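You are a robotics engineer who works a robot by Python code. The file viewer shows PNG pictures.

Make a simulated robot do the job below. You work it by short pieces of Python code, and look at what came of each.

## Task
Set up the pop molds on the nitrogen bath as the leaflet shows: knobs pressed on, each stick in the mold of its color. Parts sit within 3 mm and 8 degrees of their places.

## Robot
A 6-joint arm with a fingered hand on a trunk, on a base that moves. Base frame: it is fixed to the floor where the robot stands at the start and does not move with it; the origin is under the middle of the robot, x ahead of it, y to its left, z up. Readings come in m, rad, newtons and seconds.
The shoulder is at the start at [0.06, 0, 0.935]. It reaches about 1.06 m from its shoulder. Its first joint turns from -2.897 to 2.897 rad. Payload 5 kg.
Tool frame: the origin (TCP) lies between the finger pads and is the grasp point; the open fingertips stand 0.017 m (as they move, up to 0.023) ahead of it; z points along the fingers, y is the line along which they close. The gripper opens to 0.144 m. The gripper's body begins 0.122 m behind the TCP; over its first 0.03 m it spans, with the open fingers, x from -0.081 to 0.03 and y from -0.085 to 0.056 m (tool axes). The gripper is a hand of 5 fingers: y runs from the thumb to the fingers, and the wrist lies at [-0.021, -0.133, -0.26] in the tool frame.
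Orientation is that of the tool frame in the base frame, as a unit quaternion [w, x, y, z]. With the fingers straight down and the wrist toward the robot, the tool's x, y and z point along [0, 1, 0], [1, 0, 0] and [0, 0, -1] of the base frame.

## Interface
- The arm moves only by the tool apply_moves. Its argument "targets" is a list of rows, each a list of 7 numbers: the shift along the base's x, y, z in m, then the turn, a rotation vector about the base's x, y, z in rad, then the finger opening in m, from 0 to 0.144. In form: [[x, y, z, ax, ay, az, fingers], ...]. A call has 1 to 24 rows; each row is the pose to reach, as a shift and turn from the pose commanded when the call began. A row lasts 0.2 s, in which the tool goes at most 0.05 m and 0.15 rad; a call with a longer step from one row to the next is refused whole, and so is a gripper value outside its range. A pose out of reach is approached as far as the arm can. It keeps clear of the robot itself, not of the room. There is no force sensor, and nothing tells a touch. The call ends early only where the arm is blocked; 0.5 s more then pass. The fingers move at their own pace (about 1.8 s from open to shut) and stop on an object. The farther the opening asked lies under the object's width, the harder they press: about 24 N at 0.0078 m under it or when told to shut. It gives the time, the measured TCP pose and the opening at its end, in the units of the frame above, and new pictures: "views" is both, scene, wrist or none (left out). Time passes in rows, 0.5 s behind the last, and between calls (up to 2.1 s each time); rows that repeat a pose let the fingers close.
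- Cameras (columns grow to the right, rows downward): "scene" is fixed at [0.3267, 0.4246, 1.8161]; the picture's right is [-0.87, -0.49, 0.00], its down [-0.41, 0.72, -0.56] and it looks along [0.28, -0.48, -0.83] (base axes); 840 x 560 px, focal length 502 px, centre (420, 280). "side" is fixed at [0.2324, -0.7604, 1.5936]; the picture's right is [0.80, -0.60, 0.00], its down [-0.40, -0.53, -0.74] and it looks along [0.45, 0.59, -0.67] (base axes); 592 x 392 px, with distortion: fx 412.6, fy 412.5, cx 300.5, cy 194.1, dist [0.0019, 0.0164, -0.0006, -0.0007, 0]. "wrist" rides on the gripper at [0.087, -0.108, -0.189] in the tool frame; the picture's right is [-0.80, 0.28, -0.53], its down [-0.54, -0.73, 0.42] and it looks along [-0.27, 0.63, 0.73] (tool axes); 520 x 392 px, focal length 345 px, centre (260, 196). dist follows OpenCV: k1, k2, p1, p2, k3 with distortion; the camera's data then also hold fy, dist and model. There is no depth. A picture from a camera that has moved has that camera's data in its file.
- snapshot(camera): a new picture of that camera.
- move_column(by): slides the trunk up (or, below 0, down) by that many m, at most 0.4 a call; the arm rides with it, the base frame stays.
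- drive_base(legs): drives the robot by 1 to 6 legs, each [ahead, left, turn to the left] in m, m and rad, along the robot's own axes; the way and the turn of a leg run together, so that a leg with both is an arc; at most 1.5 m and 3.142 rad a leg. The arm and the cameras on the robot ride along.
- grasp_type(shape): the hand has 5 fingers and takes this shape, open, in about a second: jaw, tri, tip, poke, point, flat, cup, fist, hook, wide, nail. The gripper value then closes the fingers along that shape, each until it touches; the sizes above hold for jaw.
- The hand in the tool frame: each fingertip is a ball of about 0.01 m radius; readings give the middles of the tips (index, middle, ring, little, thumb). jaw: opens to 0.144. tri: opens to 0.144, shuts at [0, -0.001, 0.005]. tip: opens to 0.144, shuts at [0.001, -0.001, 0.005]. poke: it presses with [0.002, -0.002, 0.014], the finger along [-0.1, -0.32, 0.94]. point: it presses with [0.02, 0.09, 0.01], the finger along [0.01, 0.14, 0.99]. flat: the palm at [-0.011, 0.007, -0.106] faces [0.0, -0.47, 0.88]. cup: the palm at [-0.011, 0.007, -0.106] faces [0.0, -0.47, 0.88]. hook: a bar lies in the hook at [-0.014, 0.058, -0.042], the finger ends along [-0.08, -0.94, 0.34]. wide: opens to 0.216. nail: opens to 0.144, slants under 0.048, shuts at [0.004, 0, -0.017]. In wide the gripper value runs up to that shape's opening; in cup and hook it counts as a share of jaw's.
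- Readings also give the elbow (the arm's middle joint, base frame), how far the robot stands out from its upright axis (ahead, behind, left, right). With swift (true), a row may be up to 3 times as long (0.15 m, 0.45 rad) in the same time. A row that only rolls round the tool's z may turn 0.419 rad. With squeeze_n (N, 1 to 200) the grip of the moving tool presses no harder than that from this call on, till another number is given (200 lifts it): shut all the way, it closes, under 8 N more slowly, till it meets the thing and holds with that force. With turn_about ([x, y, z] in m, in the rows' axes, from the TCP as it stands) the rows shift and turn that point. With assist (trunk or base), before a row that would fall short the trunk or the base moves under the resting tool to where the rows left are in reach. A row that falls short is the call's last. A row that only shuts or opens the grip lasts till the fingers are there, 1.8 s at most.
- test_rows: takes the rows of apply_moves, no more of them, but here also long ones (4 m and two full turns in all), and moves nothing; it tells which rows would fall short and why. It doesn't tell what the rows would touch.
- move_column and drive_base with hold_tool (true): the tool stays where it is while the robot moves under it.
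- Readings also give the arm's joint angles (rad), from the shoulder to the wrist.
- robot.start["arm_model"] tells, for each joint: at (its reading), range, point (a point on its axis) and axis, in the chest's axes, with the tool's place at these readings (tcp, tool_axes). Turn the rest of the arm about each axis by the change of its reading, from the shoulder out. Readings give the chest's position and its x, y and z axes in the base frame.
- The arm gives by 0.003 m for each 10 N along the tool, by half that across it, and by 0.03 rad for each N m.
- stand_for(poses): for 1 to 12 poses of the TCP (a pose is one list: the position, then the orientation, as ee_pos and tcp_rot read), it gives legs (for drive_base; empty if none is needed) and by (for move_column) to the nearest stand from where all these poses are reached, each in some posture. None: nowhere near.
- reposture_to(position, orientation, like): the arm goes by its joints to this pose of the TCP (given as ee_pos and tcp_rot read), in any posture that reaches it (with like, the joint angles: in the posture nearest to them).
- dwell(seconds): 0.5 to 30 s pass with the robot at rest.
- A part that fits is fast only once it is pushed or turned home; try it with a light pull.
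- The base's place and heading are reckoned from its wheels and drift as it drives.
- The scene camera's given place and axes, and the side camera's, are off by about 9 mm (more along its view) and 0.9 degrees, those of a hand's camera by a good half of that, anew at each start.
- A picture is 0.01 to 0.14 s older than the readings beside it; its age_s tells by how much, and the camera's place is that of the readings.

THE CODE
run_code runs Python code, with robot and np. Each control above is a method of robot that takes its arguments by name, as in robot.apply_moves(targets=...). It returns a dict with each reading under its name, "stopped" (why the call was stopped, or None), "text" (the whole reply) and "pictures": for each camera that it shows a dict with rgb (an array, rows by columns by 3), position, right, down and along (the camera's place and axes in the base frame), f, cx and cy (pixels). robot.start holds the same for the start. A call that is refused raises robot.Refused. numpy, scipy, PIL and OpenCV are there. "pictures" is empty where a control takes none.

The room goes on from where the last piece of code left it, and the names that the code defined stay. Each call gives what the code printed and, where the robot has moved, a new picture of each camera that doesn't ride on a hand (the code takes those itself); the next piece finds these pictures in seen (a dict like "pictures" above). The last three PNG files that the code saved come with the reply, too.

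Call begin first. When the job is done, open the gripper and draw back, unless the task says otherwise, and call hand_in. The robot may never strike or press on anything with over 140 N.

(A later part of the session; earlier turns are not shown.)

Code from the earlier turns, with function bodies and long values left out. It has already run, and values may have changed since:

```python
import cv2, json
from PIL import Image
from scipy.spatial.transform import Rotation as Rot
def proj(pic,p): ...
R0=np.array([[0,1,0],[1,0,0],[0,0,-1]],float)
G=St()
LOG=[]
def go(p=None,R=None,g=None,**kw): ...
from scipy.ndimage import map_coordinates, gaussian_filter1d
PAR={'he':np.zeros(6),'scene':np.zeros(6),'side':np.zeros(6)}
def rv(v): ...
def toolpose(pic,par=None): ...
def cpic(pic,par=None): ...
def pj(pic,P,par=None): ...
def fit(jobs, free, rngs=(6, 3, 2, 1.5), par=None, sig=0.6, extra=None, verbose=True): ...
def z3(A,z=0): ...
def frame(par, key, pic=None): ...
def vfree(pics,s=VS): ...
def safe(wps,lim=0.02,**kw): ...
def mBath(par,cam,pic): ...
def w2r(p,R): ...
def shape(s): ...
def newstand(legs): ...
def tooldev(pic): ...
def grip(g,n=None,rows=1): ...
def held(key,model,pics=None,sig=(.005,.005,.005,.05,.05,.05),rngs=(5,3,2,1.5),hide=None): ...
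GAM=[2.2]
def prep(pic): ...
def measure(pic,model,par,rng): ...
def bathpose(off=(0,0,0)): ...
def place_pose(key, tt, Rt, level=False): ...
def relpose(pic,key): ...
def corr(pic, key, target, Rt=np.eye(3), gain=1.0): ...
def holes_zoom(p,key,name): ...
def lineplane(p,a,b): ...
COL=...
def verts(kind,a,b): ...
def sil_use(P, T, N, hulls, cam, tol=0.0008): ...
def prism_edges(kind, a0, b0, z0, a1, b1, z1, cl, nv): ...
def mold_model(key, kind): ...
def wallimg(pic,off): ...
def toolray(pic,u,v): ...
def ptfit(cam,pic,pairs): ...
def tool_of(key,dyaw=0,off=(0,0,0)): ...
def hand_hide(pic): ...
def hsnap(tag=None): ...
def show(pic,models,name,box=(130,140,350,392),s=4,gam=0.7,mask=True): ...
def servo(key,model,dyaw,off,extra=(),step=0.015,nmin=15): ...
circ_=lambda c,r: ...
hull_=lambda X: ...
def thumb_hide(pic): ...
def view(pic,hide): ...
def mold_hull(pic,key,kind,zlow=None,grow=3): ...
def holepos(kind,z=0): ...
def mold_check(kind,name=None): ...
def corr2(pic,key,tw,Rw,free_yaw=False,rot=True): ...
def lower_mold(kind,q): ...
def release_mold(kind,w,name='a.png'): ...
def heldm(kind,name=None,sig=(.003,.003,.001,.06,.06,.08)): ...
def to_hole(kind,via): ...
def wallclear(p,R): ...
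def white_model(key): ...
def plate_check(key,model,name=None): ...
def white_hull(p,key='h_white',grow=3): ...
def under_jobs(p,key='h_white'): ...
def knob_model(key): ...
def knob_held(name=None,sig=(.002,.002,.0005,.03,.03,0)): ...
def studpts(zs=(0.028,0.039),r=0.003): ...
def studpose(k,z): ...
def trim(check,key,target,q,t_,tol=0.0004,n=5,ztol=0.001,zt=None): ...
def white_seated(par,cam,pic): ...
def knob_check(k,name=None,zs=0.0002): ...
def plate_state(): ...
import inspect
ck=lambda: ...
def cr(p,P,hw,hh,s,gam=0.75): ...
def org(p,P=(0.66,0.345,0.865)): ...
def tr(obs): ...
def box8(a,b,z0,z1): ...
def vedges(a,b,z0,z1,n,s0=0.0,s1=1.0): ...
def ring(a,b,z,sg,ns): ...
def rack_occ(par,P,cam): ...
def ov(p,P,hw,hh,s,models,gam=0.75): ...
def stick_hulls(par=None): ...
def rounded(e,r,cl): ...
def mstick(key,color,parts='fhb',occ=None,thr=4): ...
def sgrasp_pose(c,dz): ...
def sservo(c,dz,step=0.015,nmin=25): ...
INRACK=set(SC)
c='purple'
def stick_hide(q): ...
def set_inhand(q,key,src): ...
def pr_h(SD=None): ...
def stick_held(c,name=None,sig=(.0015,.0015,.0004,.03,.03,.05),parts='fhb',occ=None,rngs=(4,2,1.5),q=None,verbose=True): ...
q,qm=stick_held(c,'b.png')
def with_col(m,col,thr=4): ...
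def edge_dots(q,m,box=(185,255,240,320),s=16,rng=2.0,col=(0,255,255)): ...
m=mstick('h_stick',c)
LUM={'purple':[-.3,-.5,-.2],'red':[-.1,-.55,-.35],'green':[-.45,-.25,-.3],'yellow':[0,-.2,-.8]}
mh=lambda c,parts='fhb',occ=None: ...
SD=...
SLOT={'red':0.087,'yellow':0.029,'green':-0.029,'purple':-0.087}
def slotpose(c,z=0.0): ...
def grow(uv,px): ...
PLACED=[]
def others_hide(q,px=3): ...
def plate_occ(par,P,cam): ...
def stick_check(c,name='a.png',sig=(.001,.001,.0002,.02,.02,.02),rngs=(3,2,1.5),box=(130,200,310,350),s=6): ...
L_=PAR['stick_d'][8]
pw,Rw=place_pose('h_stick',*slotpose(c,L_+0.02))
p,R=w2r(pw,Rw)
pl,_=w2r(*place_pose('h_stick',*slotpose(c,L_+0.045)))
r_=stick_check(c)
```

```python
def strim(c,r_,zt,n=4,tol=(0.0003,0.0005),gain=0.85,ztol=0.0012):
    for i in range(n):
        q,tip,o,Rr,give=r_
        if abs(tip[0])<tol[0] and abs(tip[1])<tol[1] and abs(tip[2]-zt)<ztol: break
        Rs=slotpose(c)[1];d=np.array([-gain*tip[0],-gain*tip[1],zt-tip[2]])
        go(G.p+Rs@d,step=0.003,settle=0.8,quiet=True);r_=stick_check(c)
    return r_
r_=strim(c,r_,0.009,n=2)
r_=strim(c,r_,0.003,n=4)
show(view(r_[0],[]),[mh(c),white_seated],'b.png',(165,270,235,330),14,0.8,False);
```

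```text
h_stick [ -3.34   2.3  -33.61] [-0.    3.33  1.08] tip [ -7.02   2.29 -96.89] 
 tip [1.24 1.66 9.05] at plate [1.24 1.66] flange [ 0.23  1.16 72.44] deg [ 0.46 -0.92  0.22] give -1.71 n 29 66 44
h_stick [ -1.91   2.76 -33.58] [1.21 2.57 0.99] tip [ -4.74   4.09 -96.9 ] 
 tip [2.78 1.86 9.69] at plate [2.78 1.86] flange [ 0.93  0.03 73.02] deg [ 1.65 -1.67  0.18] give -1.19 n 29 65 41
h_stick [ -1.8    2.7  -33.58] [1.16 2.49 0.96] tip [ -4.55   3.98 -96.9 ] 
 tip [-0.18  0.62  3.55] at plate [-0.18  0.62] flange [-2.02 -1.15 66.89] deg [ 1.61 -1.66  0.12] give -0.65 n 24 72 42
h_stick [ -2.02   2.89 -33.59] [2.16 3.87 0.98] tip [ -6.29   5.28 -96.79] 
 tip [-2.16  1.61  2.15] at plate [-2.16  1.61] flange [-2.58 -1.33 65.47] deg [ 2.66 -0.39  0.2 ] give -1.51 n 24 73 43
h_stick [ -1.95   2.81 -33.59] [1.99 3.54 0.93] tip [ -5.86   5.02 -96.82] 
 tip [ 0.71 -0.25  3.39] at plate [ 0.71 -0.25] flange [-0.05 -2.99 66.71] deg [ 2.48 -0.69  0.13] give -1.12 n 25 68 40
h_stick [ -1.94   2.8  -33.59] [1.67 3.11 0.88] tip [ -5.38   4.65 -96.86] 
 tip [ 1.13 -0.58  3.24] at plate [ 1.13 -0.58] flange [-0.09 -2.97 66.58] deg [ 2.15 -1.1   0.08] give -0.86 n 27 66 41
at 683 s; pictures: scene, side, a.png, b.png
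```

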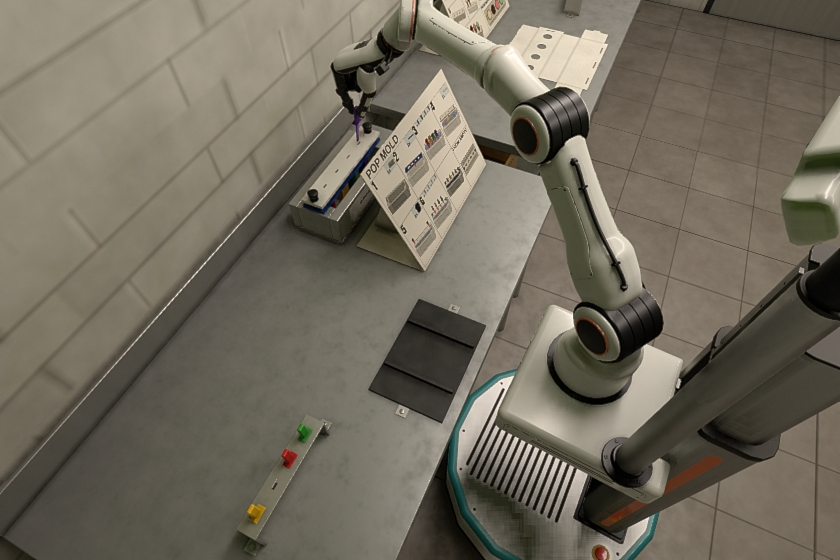

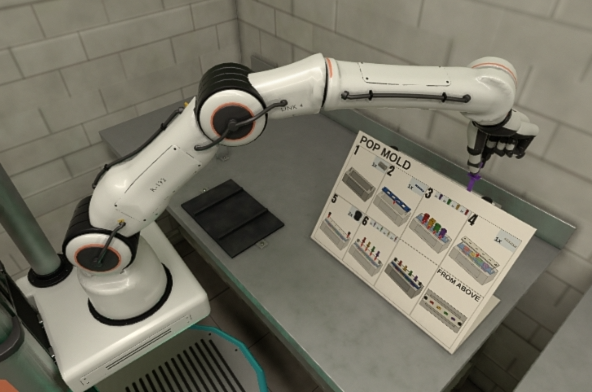

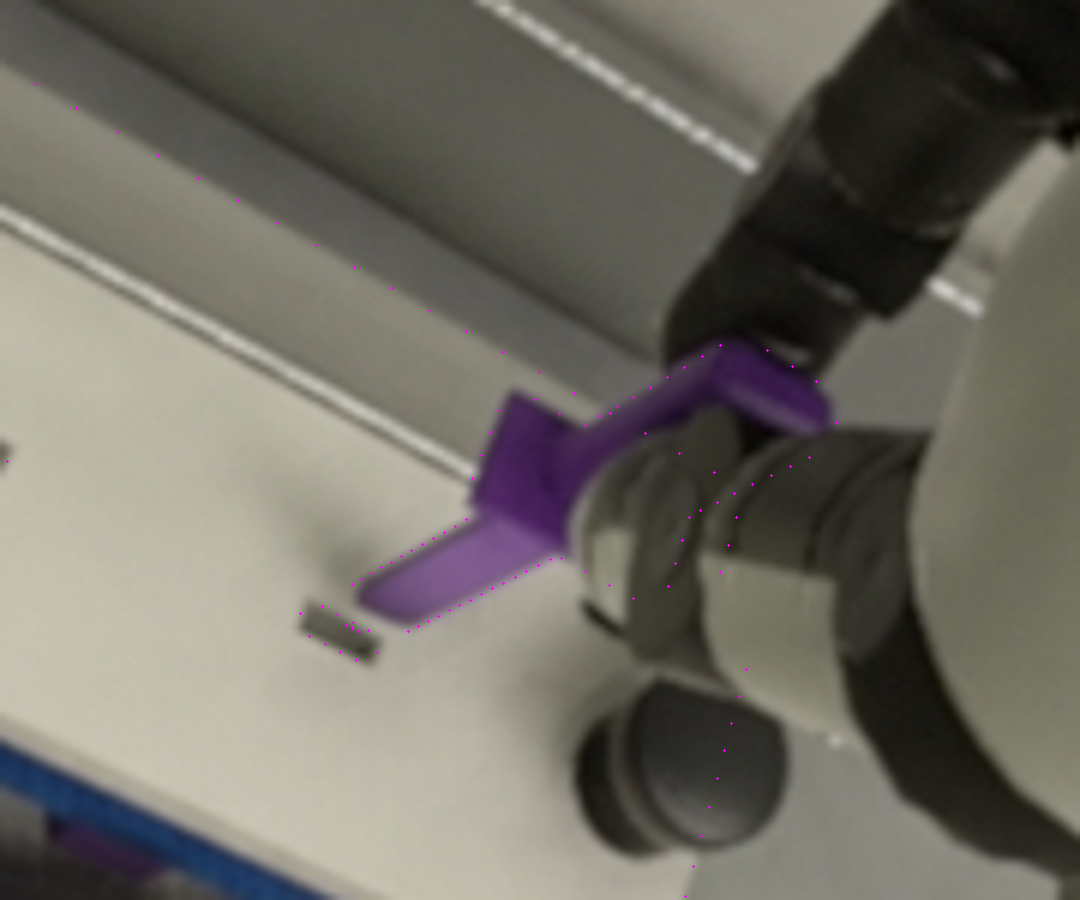

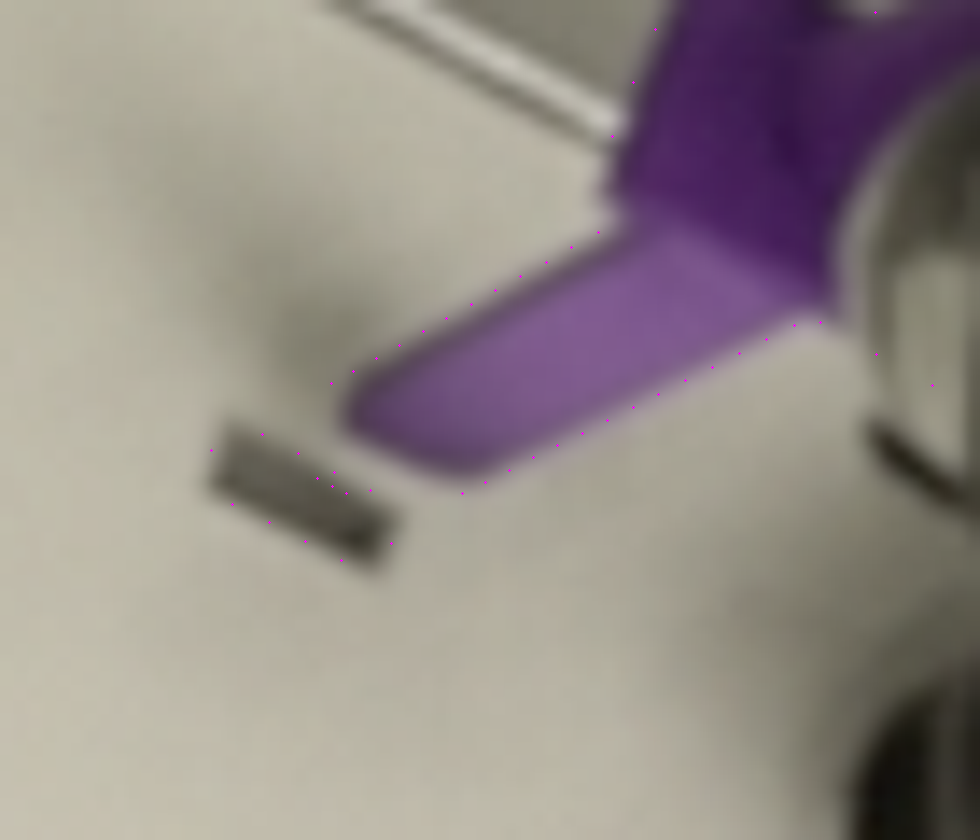

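```python
ims=[]
for q in LOG[223:231]:
    print(q['id'],q['gripper_width'],np.round(np.array(q['fingertips'])[[0,4]]*1000,1).tolist(),np.round(np.array(q['fingertips'])[1]*1000,1))
    ims.append(show(q,[],None,(175,240,285,325),4,0.7,False))
while len(ims)<8: ims.append(ims[-1]*0)
Image.fromarray(np.vstack([np.hstack(ims[:4]),np.hstack(ims[4:8])])).save('a.png')
```

```text
223 0.004 [[2.4, 11.9, 6.2], [-0.2, -12.9, 3.7]] [-12.3  -4.3 -83. ]
224 0.0042 [[2.1, 10.9, 6.2], [0.8, -13.1, 4.3]] [-12.3  -3.3 -84.5]
225 0.0029 [[2.1, 10.9, 6.2], [0.8, -13.1, 4.3]] [-12.3  -3.3 -84.5]
226 0.001 [[2.1, 10.9, 6.2], [1.4, -12.7, 5.0]] [-12.3  -3.3 -84.5]
227 0.0009 [[2.1, 10.9, 6.2], [1.4, -12.7, 5.0]] [-12.3  -3.3 -84.5]
228 0.0009 [[2.1, 10.9, 6.2], [1.4, -12.7, 5.0]] [-12.3  -3.3 -84.5]
229 0.0009 [[2.1, 10.9, 6.2], [1.4, -12.7, 5.0]] [-12.3  -3.3 -84.5]
230 0.0009 [[2.1, 10.9, 6.2], [1.4, -12.7, 5.0]] [-12.3  -3.3 -84.5]
at 683 s; pictures: a.png
```

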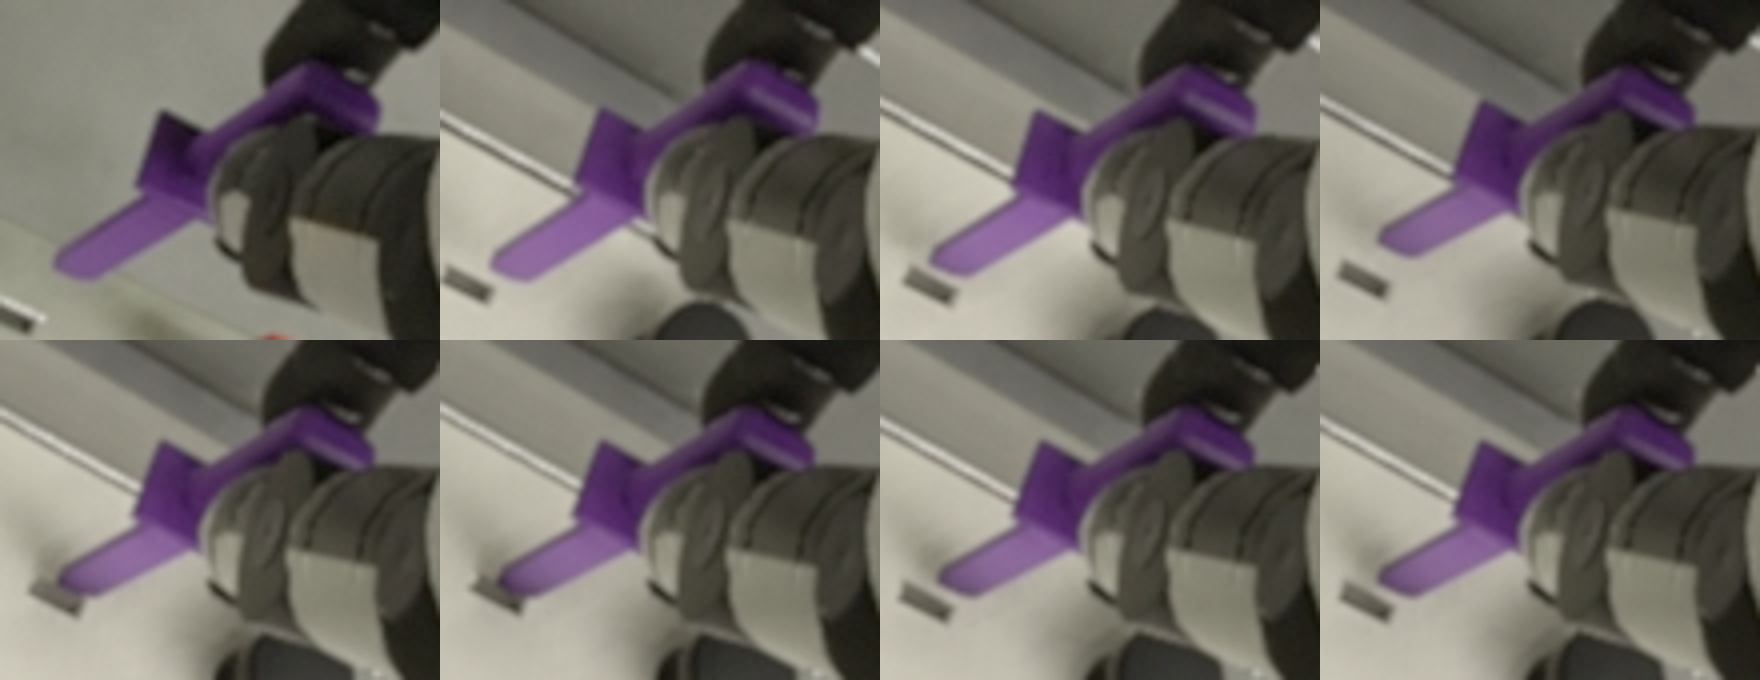

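```python
def h2R(h): return rv([h[3],h[4],0])@rv([0,0,h[5]])
def coarse(q,c,span=8):
    h0=PAR['h_stick'].copy();fx,fy,ft,hx,hy,H,bx,by,L,r=PAR['stick_d'];hp=-h0[2]-0.005
    piv=h0[:3]+h2R(h0)@np.array([0,0,hp])
    img=q['rgb'].astype(float);ch=(img@COL[c])/(img.mean(2)+20);ch=np.clip(ch/ max(0.08,np.percentile(ch[260:315,190:250],90)),0,1)
    tt,RR=toolpose(q);Rh=RR@R0.T;C=cpic(q)
    zz=np.linspace(-L+0.003,-0.022,12)
    In=np.array([(0,y,z) for y in(-0.003,0,0.003) for z in zz]);Out=np.array([(0,y,z) for y in(-0.0085,0.0085) for z in zz])
    End=np.array([(0,y,-L-dz) for y in(-0.002,0,0.002) for dz in(0.004,0.006)]);Tip=np.array([(0,y,-L+dz) for y in(-0.002,0,0.002) for dz in(0.002,0.004)])
    X=np.vstack([In,Out,End,Tip]);w=np.r_[np.ones(len(In))/len(In),-np.ones(len(Out))/len(Out),-np.ones(6)/12,np.ones(6)/12]
    best=[]
    for ax in np.arange(-span,span+.1,0.5):
        for ay in np.arange(-span,span+.1,0.5):
            h=h0.copy();h[3]+=np.radians(ax);h[4]+=np.radians(ay);R=h2R(h);h[:3]=piv-R@np.array([0,0,hp])
            uv=proj(C,(X@R.T+h[:3])@Rh.T+tt);v=map_coordinates(ch,[uv[:,1]-.5,uv[:,0]-.5],order=1,mode='nearest')
            best.append((v@w-0.0005*(ax*ax+ay*ay),ax,ay,h))
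    b=max(best,key=lambda x:x[0]);PAR['h_stick']=b[3];return b[:3]
def pinch_prior(q,z0):
    tips=np.array(q['fingertips']);mid=R0@(tips[0]+tips[4])/2
    def ex(par):
        h=par['h_stick'];l=(mid-h[:3])@h2R(h)
        return np.array([l[0]/0.001,(l[2]-z0)/0.0005])
    return ex
hs=PAR['h_stick'].copy()
PAR['h_stick']=np.array([-0.00283,0.00171,-0.0336,*np.radians([-0.51,4.18,1.03])])
Z0=((R0@np.array(LOG[223]['fingertips'])[[0,4]].mean(0)-PAR['h_stick'][:3])@h2R(PAR['h_stick']));print(Z0);Z0=Z0[2]
def stick_fit(q,c,search=True):
    qm=view(q,stick_hide(q));m=mh(c,occ=plate_occ)
    b=coarse(q,c) if search else None
    fit([(qm,m)],{'h_stick':[.002,.002,.002,.03,.03,.02]},rngs=(2.5,1.5,1.5),extra=pinch_prior(q,Z0),verbose=False)
    return qm,m,b
ims=[]
for q in LOG[223:231]:
    qm,m,b=stick_fit(q,c);i,uv,n=measure(qm,m,PAR,1.5);print(q['id'],np.round(b,2),len(i),end=' ');pr_h()
    t,R=frame(PAR,'h_stick',q);ts,Rs=slotpose(c);o=(t-ts)@Rs;Rr=Rs.T@R;print('    tip',np.round((o+Rr@np.array([0,0,-L_]))*1000,2))
    ims.append(show(qm,[m],None,(175,240,285,325),4,0.7,False))
Image.fromarray(np.vstack([np.hstack(ims[:4]),np.hstack(ims[4:8])])).save('a.png')
```

```text
[ 0.0002 -0.0009  0.0287]
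223 [ 1.31 -0.5   0.  ] 29 h_stick [ -2.84   1.74 -33.46] [0.39 5.59 1.26] tip [ -9.02   2.17 -96.55] 
    tip [-263.37  810.04  -23.39]
224 [ 1.22 -1.   -1.  ] 43 h_stick [ -2.79   1.88 -33.79] [-0.13  4.59  0.89] tip [ -7.86   1.73 -96.97] 
    tip [-1.4  -1.1  18.42]
225 [ 1.19  0.   -0.5 ] 44 h_stick [ -3.2    2.2  -33.98] [-0.05  3.29  1.12] tip [ -6.84   2.15 -97.26] 
    tip [1.44 1.52 8.69]
226 [ 1.19 -0.5  -3.  ] 39 h_stick [ -1.5    2.37 -34.29] [-0.07  0.69  0.71] tip [ -2.26   2.29 -97.68] 
    tip [5.28 0.03 9.08]
227 [1.19 0.   0.  ] 39 h_stick [ -1.44   2.37 -34.31] [-0.03  0.81  0.49] tip [ -2.34   2.34 -97.69] 
    tip [ 2.06 -1.04  2.9 ]
228 [1.21 0.   0.  ] 37 h_stick [ -1.51   2.44 -34.3 ] [0.14 1.08 0.25] tip [ -2.7    2.6  -97.68] 
    tip [ 1.45 -1.12  1.5 ]
229 [ 1.17 -0.5  -0.5 ] 39 h_stick [ -1.48   2.39 -34.34] [-0.1   0.65  0.07] tip [ -2.21   2.28 -97.73] 
    tip [ 4.38 -3.03  2.72]
230 [ 1.2 -0.5  0. ] 39 h_stick [ -1.48   2.39 -34.35] [-0.13  0.6  -0.04] tip [ -2.15   2.24 -97.73] 
    tip [ 4.37 -3.04  2.59]
at 683 s; pictures: a.png
```

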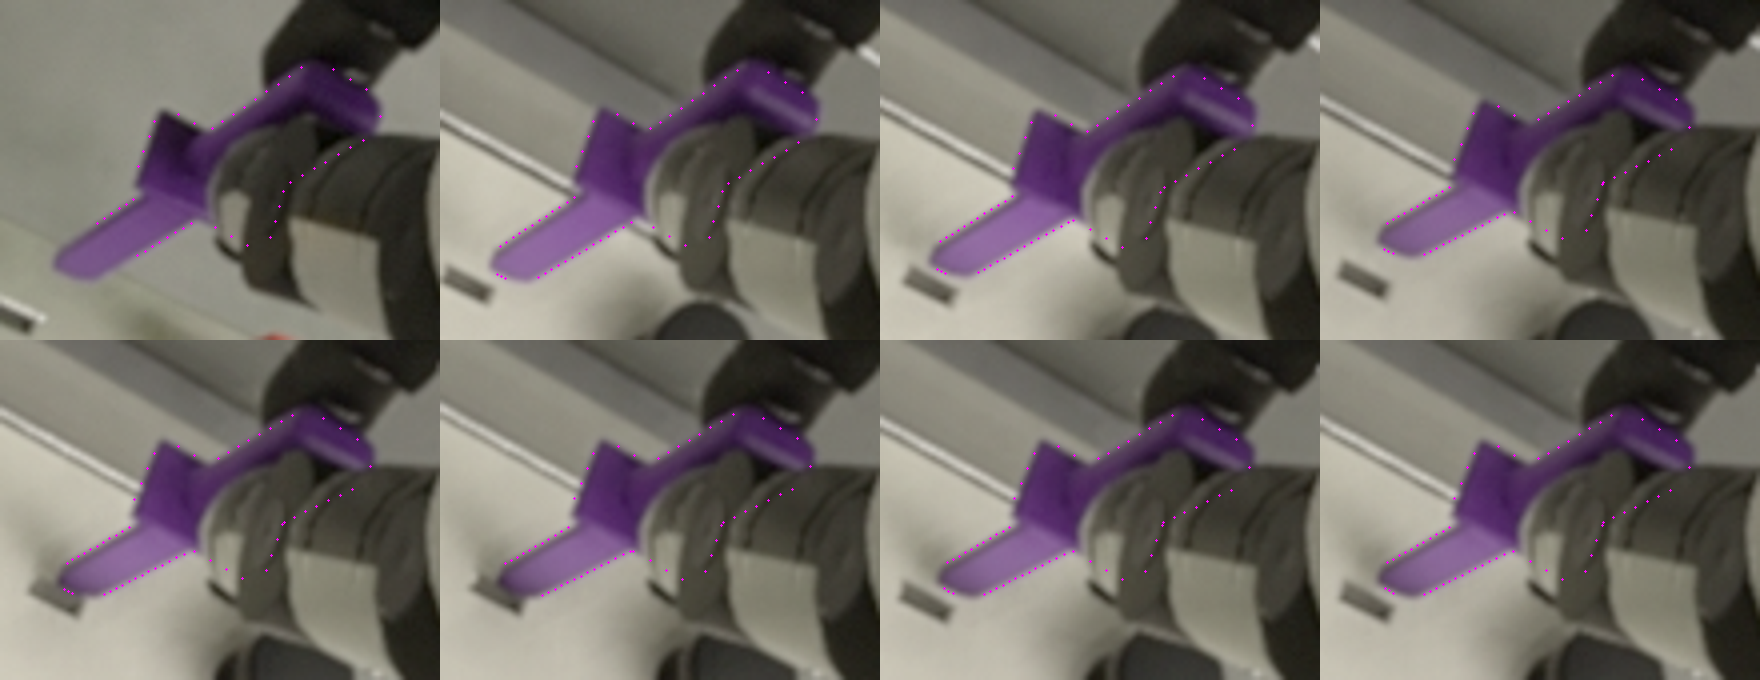

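```python
def plate_occ(par,P,cam):
    t,R=frame(par,'white');return ((P-t)@R)[:,2]>0.001
def stick_check(c,name='a.png',search=True,box=(150,220,300,340),s=7):
    q=hsnap('stick');q['occ']=['blue','white']
    t,R=frame(PAR,'h_stick',q)
    qp=view(q,q['hide']+others_hide(q)+[grow(pj(q,h@R.T+t),5) for h in stick_hulls()])
    fit([(qp,white_seated),(qp,mBath)],vfree([q],[0.001,0.001,0.0007]+[0.0015]*3),rngs=(4,2,1.5),verbose=False)
    n1=len(measure(qp,white_seated,PAR,1.5)[0]);n2=len(measure(qp,mBath,PAR,1.5)[0])
    qm,m,b=stick_fit(q,c,search);n3=len(measure(qm,m,PAR,1.5)[0]);print('w',q['gripper_width'],None if b is None else np.round(b,2),end=' ');pr_h()
    t,R=frame(PAR,'h_stick',q);ts,Rs=slotpose(c);o=(t-ts)@Rs;Rr=Rs.T@R;tip=o+Rr@np.array([0,0,-PAR['stick_d'][8]])
    cross=o-Rr[:,2]*o[2]/Rr[2,2] if tip[2]<0 else tip
    give=toolpose(q)[0][2]-q['cp'][2]
    print(' tip',np.round(tip*1000,2),'at plate',np.round(cross[:2]*1000,2),'flange',np.round(o*1000,2),'deg',np.round(np.degrees(Rot.from_matrix(Rr).as_rotvec()),2),'give %.2f'%(give*1000),'n',n1,n2,n3)
    if name: show(qp,[m,white_seated,mBath],name,box,s,0.8,False)
    return q,tip,o,Rr,give
def upright(c,r_,z):
    pp,Rp=corr2(r_[0],'h_stick',*slotpose(c,L_+z));go(pp,Rp,step=0.004,settle=1.0,quiet=True);return stick_check(c)
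go(G.p+[0,0,0.007],step=0.004,settle=0.6,quiet=True)
r_=stick_check(c)
r_=upright(c,r_,0.008)
r_=strim(c,r_,0.005,n=3)
show(view(r_[0],[]),[mh(c),white_seated],'b.png',(170,265,240,325),14,0.8,False);
```

```text
w 0.0009 [ 1.19 -0.5   0.  ] h_stick [ -1.57   2.4  -34.38] [-0.07  0.57  0.07] tip [ -2.2    2.32 -97.76] 
 tip [ 3.78 -3.38  9.19] at plate [ 3.78 -3.38] flange [-0.13 -3.79 72.46] deg [ 0.4  -3.54 -0.8 ] give -1.22 n 33 68 40
w 0.0009 [1.17 0.   0.  ] h_stick [ -1.43   2.43 -34.32] [-0.02  0.87  0.02] tip [ -2.39   2.42 -97.71] 
 tip [-0.82 -0.17  8.04] at plate [-0.82 -0.17] flange [-0.73 -0.07 71.44] deg [-0.09  0.08 -0.34] give -1.22 n 26 104 37
w 0.0039 [ 1.18 -0.5   2.  ] h_stick [ -2.34   2.33 -33.22] [ 0.52  4.06 -0.18] tip [ -6.83   2.91 -96.45] 
 tip [-3.91  0.61  7.22] at plate [-3.91  0.61] flange [-0.29  0.06 70.51] deg [ 0.48  3.28 -0.53] give -0.20 n 25 103 44
w 0.0039 [ 1.23 -1.   -0.5 ] h_stick [ -2.37   2.35 -33.17] [ 0.71  4.35 -0.26] tip [ -7.17   3.13 -96.38] 
 tip [-0.66  0.84  4.69] at plate [-0.66  0.84] flange [ 3.23  0.14 67.96] deg [ 0.61  3.52 -0.6 ] give -0.57 n 24 98 41
w 0.0039 [ 1.24 -1.   -1.  ] h_stick [ -2.28   2.27 -33.25] [ 0.01  3.34 -0.39] tip [ -5.97   2.29 -96.53] 
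 tip [ 0.71 -1.21  4.25] at plate [ 0.71 -1.21] flange [ 3.55 -1.16 67.58] deg [-0.06  2.57 -0.75] give -1.19 n 24 97 43
at 689 s; pictures: scene, side, a.png, b.png
```

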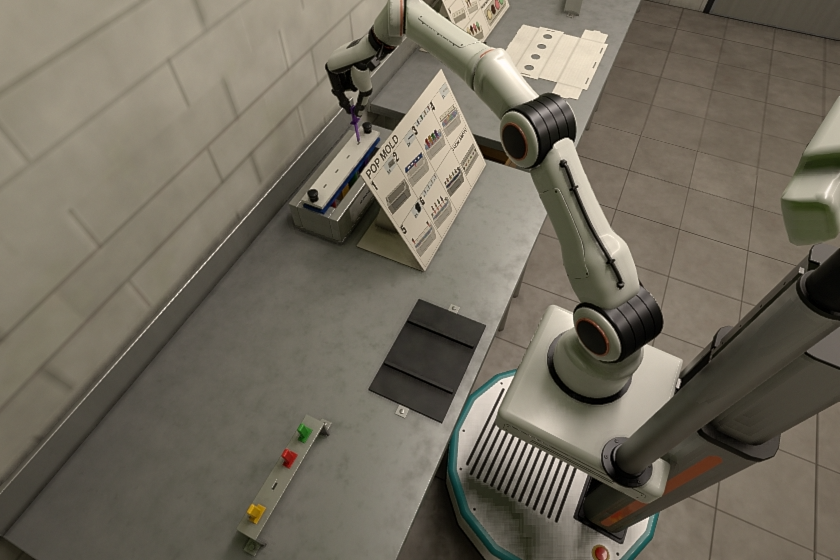

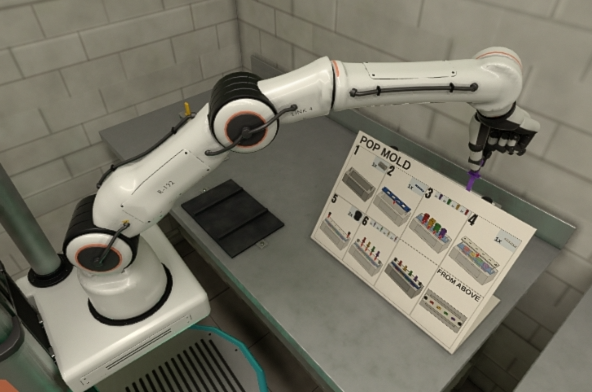

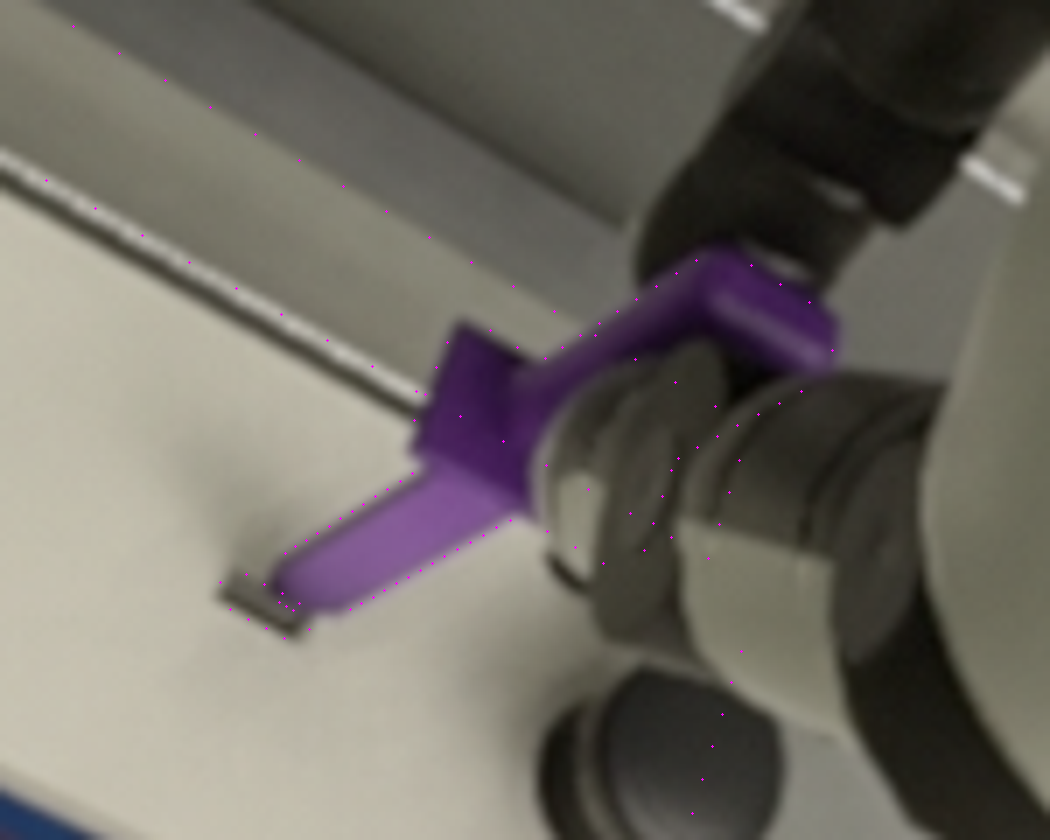

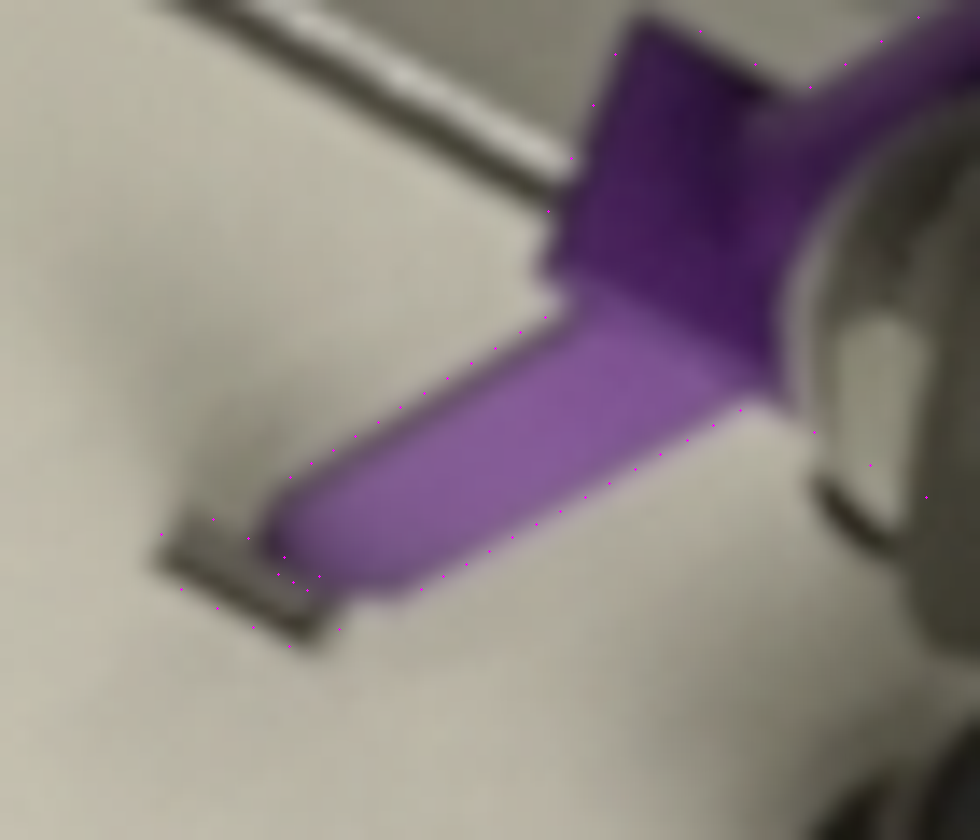

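```python
def mh(c,parts='fhb',occ=None):
    m=mstick('h_stick',c,parts,occ)
    def m2(par,cam,pic):
        E=list(m(par,cam,pic));n=len(E[0]);col=np.tile(np.array(LUM[c],float),(n,1));col[-6:]=COL[c]*1.5;E[4]=col;E[5]=5
        # the end of the blade counts three times
        for k in (0,1,2,3,4): E[k]=np.concatenate([E[k],E[k][-6:],E[k][-6:]])
        return tuple(E)
    return m2
ims=[]
for q in [LOG[224]]+LOG[231:]:
    qm,m,b=stick_fit(q,c);i,uv,n=measure(qm,m,PAR,1.5);print(q['id'],q['gripper_width'],np.round(b,2),len(i),end=' ');pr_h()
    t,R=frame(PAR,'h_stick',q);ts,Rs=slotpose(c);o=(t-ts)@Rs;Rr=Rs.T@R;print('    tip',np.round((o+Rr@np.array([0,0,-L_]))*1000,2))
    ims.append(edge_dots(qm,m,(175,285,215,320),12))
Image.fromarray(np.vstack([np.hstack(ims[:3]),np.hstack(ims[3:6])])).save('a.png')
```

```text
224 0.0042 [ 1.21 -1.    1.  ] 49 h_stick [ -2.93   1.94 -33.78] [ 0.04  4.78 -0.36] tip [ -8.21   1.98 -96.95] 
    tip [-1.74 -0.84 18.42]
231 0.0009 [ 1.18 -0.5  -4.  ] 46 h_stick [ -1.6    2.42 -34.36] [ 0.16  0.88 -0.11] tip [ -2.57   2.59 -97.75] 
    tip [ 3.42 -3.1   9.18]
232 0.0009 [1.17 0.   0.  ] 45 h_stick [ -1.32   2.32 -34.39] [-0.76 -0.19 -0.18] tip [ -1.11   1.48 -97.78] 
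    tip [ 0.45 -1.11  8.  ]
233 0.0039 [1.17 0.   2.5 ] 50 h_stick [ -2.36   2.34 -33.22] [ 0.54  4.08 -0.3 ] tip [ -6.87   2.94 -96.45] 
    tip [-3.95  0.64  7.22]
234 0.0039 [ 1.23 -1.   -0.5 ] 50 h_stick [ -2.37   2.34 -33.18] [ 0.69  4.3  -0.36] tip [ -7.13   3.11 -96.39] 
    tip [-0.61  0.81  4.68]
235 0.0039 [ 1.23 -1.   -1.  ] 47 h_stick [ -2.18   2.17 -33.38] [-0.94  1.94 -0.57] tip [ -4.32   1.13 -96.73] 
    tip [ 2.36 -2.38  4.08]
at 689 s; pictures: a.png
```

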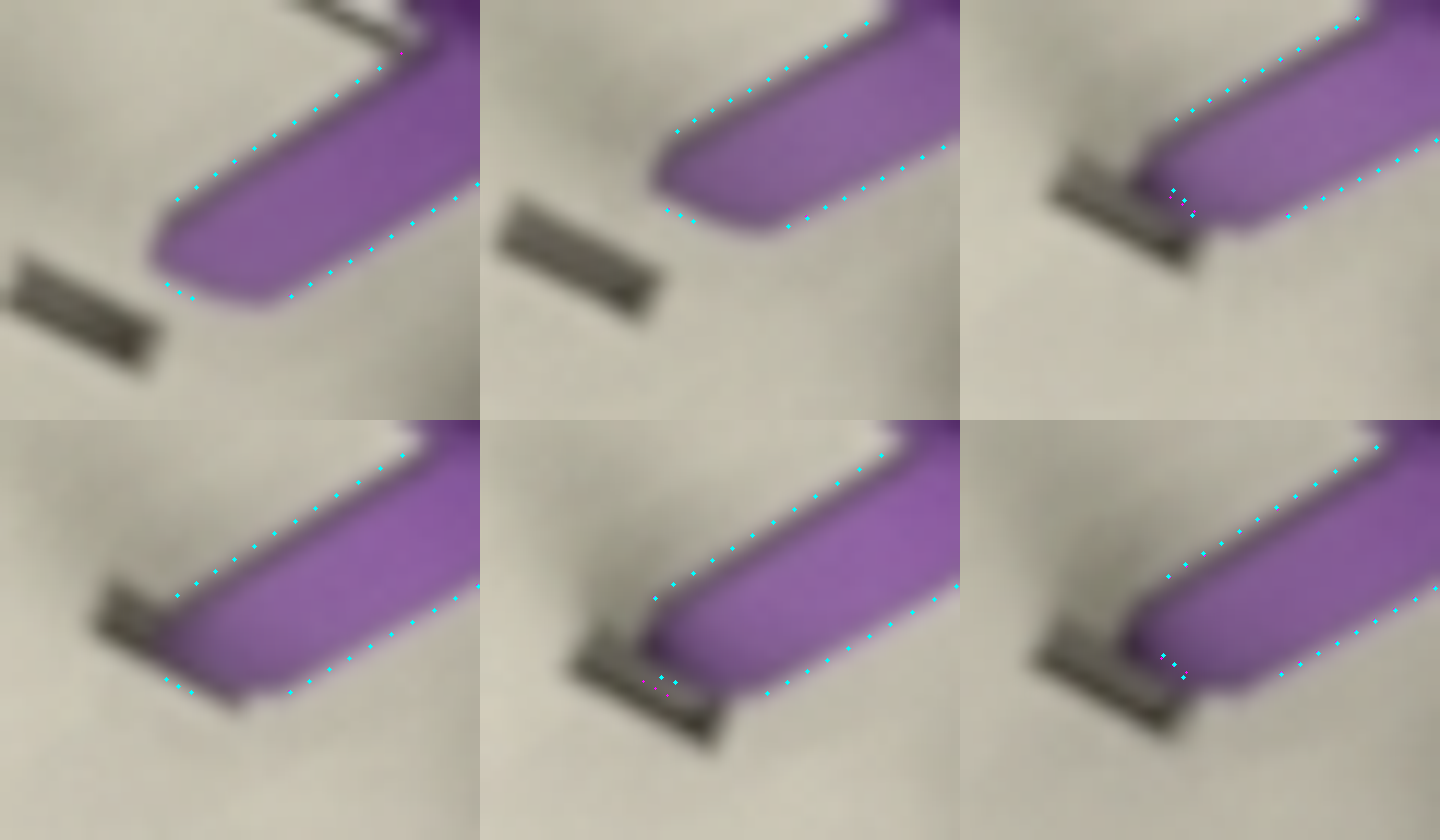

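```python
def mh(c,parts='fhb',occ=None,end=True):
    m=mstick('h_stick',c,parts,occ)
    def m2(par,cam,pic):
        E=list(m(par,cam,pic));n=len(E[0]);E[4]=np.tile(np.array(LUM[c],float),(n,1));E[5]=5
        if not end: E[3]=E[3].copy();E[3][-6:]=False
        else:
            for k in (0,1,2,3,4): E[k]=np.concatenate([E[k],E[k][-6:],E[k][-6:]])
        return tuple(E)
    return m2
def stick_fit(q,c,search=True):
    qm=view(q,stick_hide(q))
    if search:
        m=mh(c,occ=plate_occ);b=coarse(q,c)
        fit([(qm,m)],{'h_stick':[.002,.002,.002,.03,.03,.02]},rngs=(2.5,1.5,1.5),extra=pinch_prior(q,Z0),verbose=False)
    else:
        m=mh(c,occ=plate_occ,end=False);b=None
        fit([(qm,m)],{'h_stick':[.0003,.0003,.0001,.004,.004,.004]},rngs=(2.5,1.5,1.5),verbose=False)
    return qm,m,b
def strim(c,r_,zt,n=4,tol=(0.0003,0.0006),gain=0.8,ztol=0.0012,search=False):
    for i in range(n):
        q,tip,o,Rr,give=r_
        if abs(tip[0])<tol[0] and abs(tip[1])<tol[1] and abs(tip[2]-zt)<ztol: break
        Rs=slotpose(c)[1];d=np.array([-gain*tip[0],-gain*tip[1],zt-tip[2]])
        go(G.p+Rs@d,step=0.003,settle=0.6,quiet=True);r_=stick_check(c,search=search)
        if not search and abs(r_[0]['gripper_width']-q['gripper_width'])>0.0007: print('GRIP CHANGED');return r_,False
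    return r_,True
def sdown(c,r_,zend=-0.005,dz=0.002):
    g0=r_[4];w0=r_[0]['gripper_width']
    for i in range(8):
        q,tip,o,Rr,give=r_
        if tip[2]<zend: return r_,True
        if tip[2]>0.0005 and (abs(tip[0])>0.0009 or abs(tip[1])>0.0015): print('OFF');return r_,False
        d=np.array([*np.clip(-0.5*tip[:2],-0.0004,0.0004),-dz]) if tip[2]>0 else np.array([0,0,-dz])
        go(G.p+slotpose(c)[1]@d,step=0.001,settle=0.4,quiet=True);r_=stick_check(c,search=False)
        if r_[4]>max(g0,-0.0005)+0.0013: print('GIVES');return r_,False
        if abs(r_[0]['gripper_width']-w0)>0.0007 and r_[1][2]>-0.001: print('GRIP CHANGED');return r_,False
    return r_,False
PAR['h_stick']=np.array([-0.00237,0.00234,-0.0332,*np.radians([0.55,4.1,-0.2])])
r_=stick_check(c,search=False)
okk=abs(r_[0]['gripper_width']-0.0039)<0.0007
if okk: r_,okk=strim(c,r_,0.003,n=3)
if okk: r_,okk=sdown(c,r_)
print(okk)
show(view(r_[0],[]),[mh(c,occ=plate_occ),white_seated],'b.png',(175,260,245,320),14,0.8,False);
```

```text
w 0.0039 None h_stick [ -2.36   2.34 -33.2 ] [ 0.55  4.13 -0.21] tip [ -6.93   2.95 -96.42] 
 tip [-0.24 -0.55  4.33] at plate [-0.24 -0.55] flange [ 3.47 -1.1  67.61] deg [ 0.48  3.36 -0.56] give -1.21 n 25 97 41
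w 0.0039 None h_stick [ -2.37   2.36 -33.19] [ 0.57  4.16 -0.22] tip [ -6.97   2.98 -96.41] 
 tip [ 0.36 -0.26  3.21] at plate [ 0.36 -0.26] flange [ 4.08 -0.83 66.49] deg [ 0.5   3.37 -0.56] give -1.01 n 25 98 41
w 0.004 None h_stick [ -2.43   2.26 -33.19] [ 0.55  4.2  -0.21] tip [ -7.07   2.86 -96.41] 
 tip [-0.37  0.29  3.02] at plate [-0.37  0.29] flange [ 3.43 -0.27 66.29] deg [ 0.48  3.44 -0.56] give -1.00 n 24 98 40
w 0.0044 None h_stick [ -2.62   1.99 -33.19] [ 0.46  4.31 -0.2 ] tip [ -7.38   2.5  -96.4 ] 
 tip [-0.71 -0.07  2.92] at plate [-0.71 -0.07] flange [ 3.2  -0.53 66.19] deg [ 0.4   3.54 -0.55] give -1.08 n 24 97 42
w 0.0044 None h_stick [ -2.63   1.98 -33.18] [ 0.46  4.36 -0.18] tip [ -7.45   2.49 -96.39] 
 tip [ 0.01 -0.16  0.4 ] at plate [ 0.01 -0.16] flange [ 3.93 -0.59 63.67] deg [ 0.38  3.54 -0.51] give -1.61 n 24 98 42
w 0.0044 None h_stick [ -2.65   1.95 -33.18] [ 0.45  4.42 -0.17] tip [ -7.53   2.45 -96.38] 
 tip [ 0.33 -0.19 -1.04] at plate [ 0.4 -0.2] flange [ 4.33 -0.63 62.23] deg [ 0.38  3.62 -0.49] give -1.05 n 24 97 42
w 0.0044 None h_stick [ -2.74   1.89 -33.18] [ 0.38  4.52 -0.16] tip [ -7.73   2.31 -96.37] 
 tip [ 0.04  0.78 -3.  ] at plate [0.24 0.77] flange [ 4.15  0.42 60.26] deg [ 0.31  3.72 -0.48] give -1.02 n 24 96 42
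w 0.0028 None h_stick [ -2.91   1.99 -33.19] [ 0.13  4.71 -0.16] tip [ -8.12   2.13 -96.37] 
 tip [ 0.24 -0.03 -4.43] at plate [ 0.54 -0.03] flange [ 4.55 -0.11 58.81] deg [ 0.06  3.9  -0.49] give -0.46 n 24 96 40
w 0.0027 None h_stick [ -2.77   2.33 -33.19] [ 0.26  4.66 -0.16] tip [ -7.92   2.62 -96.37] 
 tip [-0.5  0.2 -6.8] at plate [-0.03  0.17] flange [ 3.84 -0.07 56.45] deg [ 0.23  3.93 -0.5 ] give -0.82 n 23 96 38
True
at 697 s; pictures: scene, side, a.png, b.png
```

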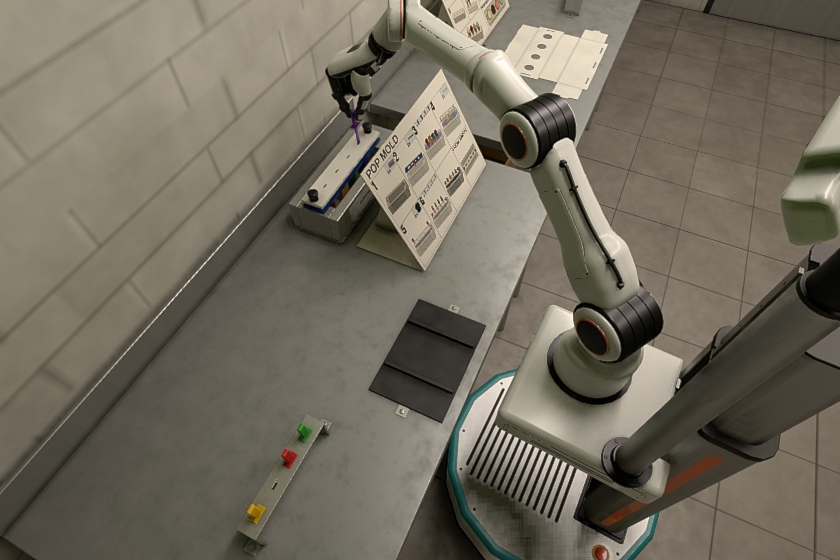

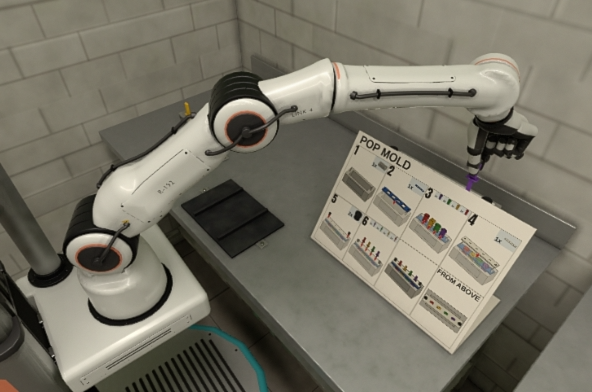

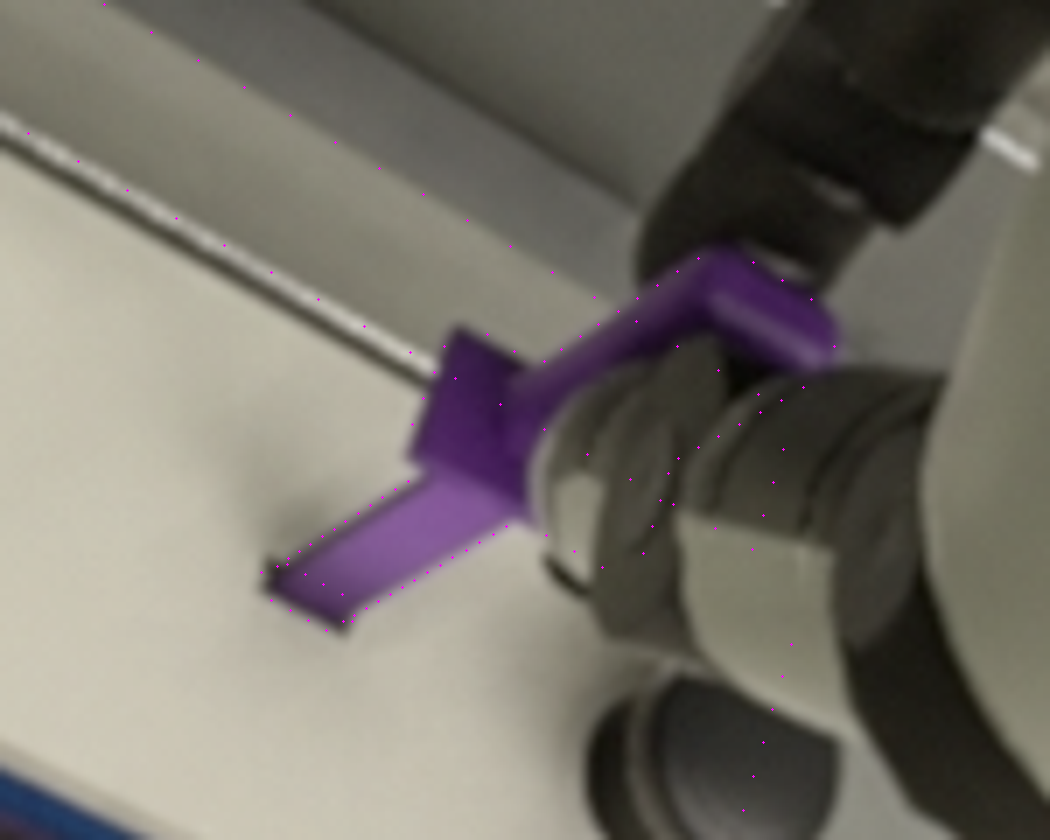

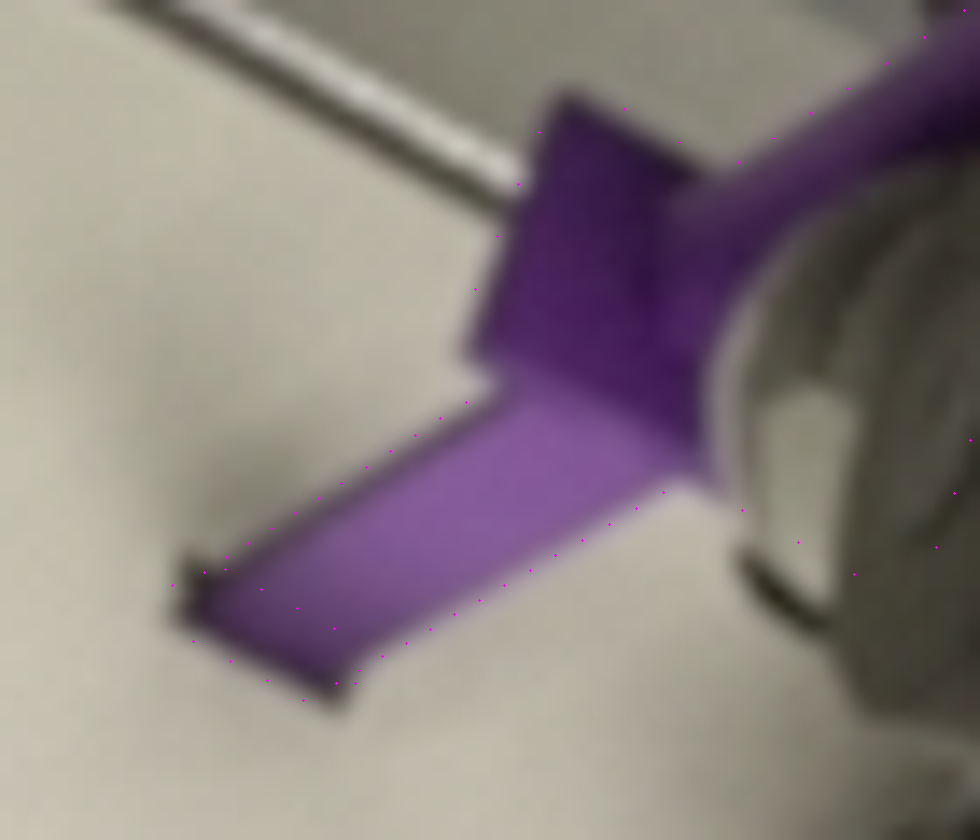

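```python
def sinsert(c,r_,zs=(0.047,0.036,0.024,0.013,0.005)):
    for k,z in enumerate(zs):
        q,tip,o,Rr,give=r_
        if o[2]<z+0.002: continue
        ang=np.degrees(np.linalg.norm(Rot.from_matrix(Rr).as_rotvec()[:2]))
        pp,Rp=corr2(q,'h_stick',*slotpose(c,z),rot=(k==0 or ang>1.5))
        if not (k==0 or ang>1.5):
            cr_=o-Rr[:,2]*(o[2]-z)/Rr[2,2]*0-Rr[:,2]*z/Rr[2,2]
            tgt=slotpose(c,z)[0]+slotpose(c)[1]@np.array([*(Rr[:2,2]*z),0]);pp,Rp=corr2(q,'h_stick',tgt,slotpose(c)[1],rot=False)
        go(pp,Rp,step=0.003,astep=0.02,settle=0.4,quiet=True);r_=stick_check(c,search=False)
        if r_[4]>0.0012: print('GIVES');return r_,False
    return r_,True
r_,okk=sinsert(c,r_);print(okk)
```

```text
w 0.0027 None h_stick [ -2.78   2.47 -33.2 ] [ 0.4   4.59 -0.15] tip [ -7.85   2.91 -96.38] 
 tip [  0.12  -0.31 -17.62] at plate [ 0.13 -0.38] flange [ 0.15 -0.55 45.77] deg [ 0.22  0.02 -0.  ] give -2.05 n 24 68 31
w 0.0027 None h_stick [ -2.94   2.31 -33.19] [ 0.31  4.66 -0.16] tip [ -8.1    2.65 -96.38] 
 tip [  0.18   0.62 -26.62] at plate [0.22 0.57] flange [ 0.29  0.51 36.77] deg [ 0.1   0.1  -0.02] give -1.26 n 24 72 24
w 0.0033 None h_stick [ -2.81   2.15 -33.18] [ 0.38  4.64 -0.15] tip [ -7.94   2.57 -96.36] 
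 tip [ -0.87   0.16 -39.07] at plate [-0.83  0.05] flange [-0.81 -0.03 24.32] deg [ 0.17  0.05 -0.04] give -0.97 n 22 70 17
w 0.0033 None h_stick [ -2.8    2.26 -33.18] [ 0.41  4.63 -0.15] tip [ -7.92   2.71 -96.37] 
 tip [  0.29  -0.54 -51.03] at plate [ 0.28 -0.75] flange [ 0.28 -0.81 12.36] deg [ 0.24 -0.01 -0.02] give -1.61 n 21 72 13
w 0.0033 None h_stick [ -2.8    2.23 -33.18] [ 0.45  4.62 -0.15] tip [ -7.91   2.73 -96.36] 
 tip [  0.25   0.4  -59.07] at plate [0.25 0.12] flange [0.25 0.1  4.32] deg [ 0.28 -0.   -0.01] give -2.29 n 20 73 12
True
at 703 s; pictures: scene, side, a.png
```

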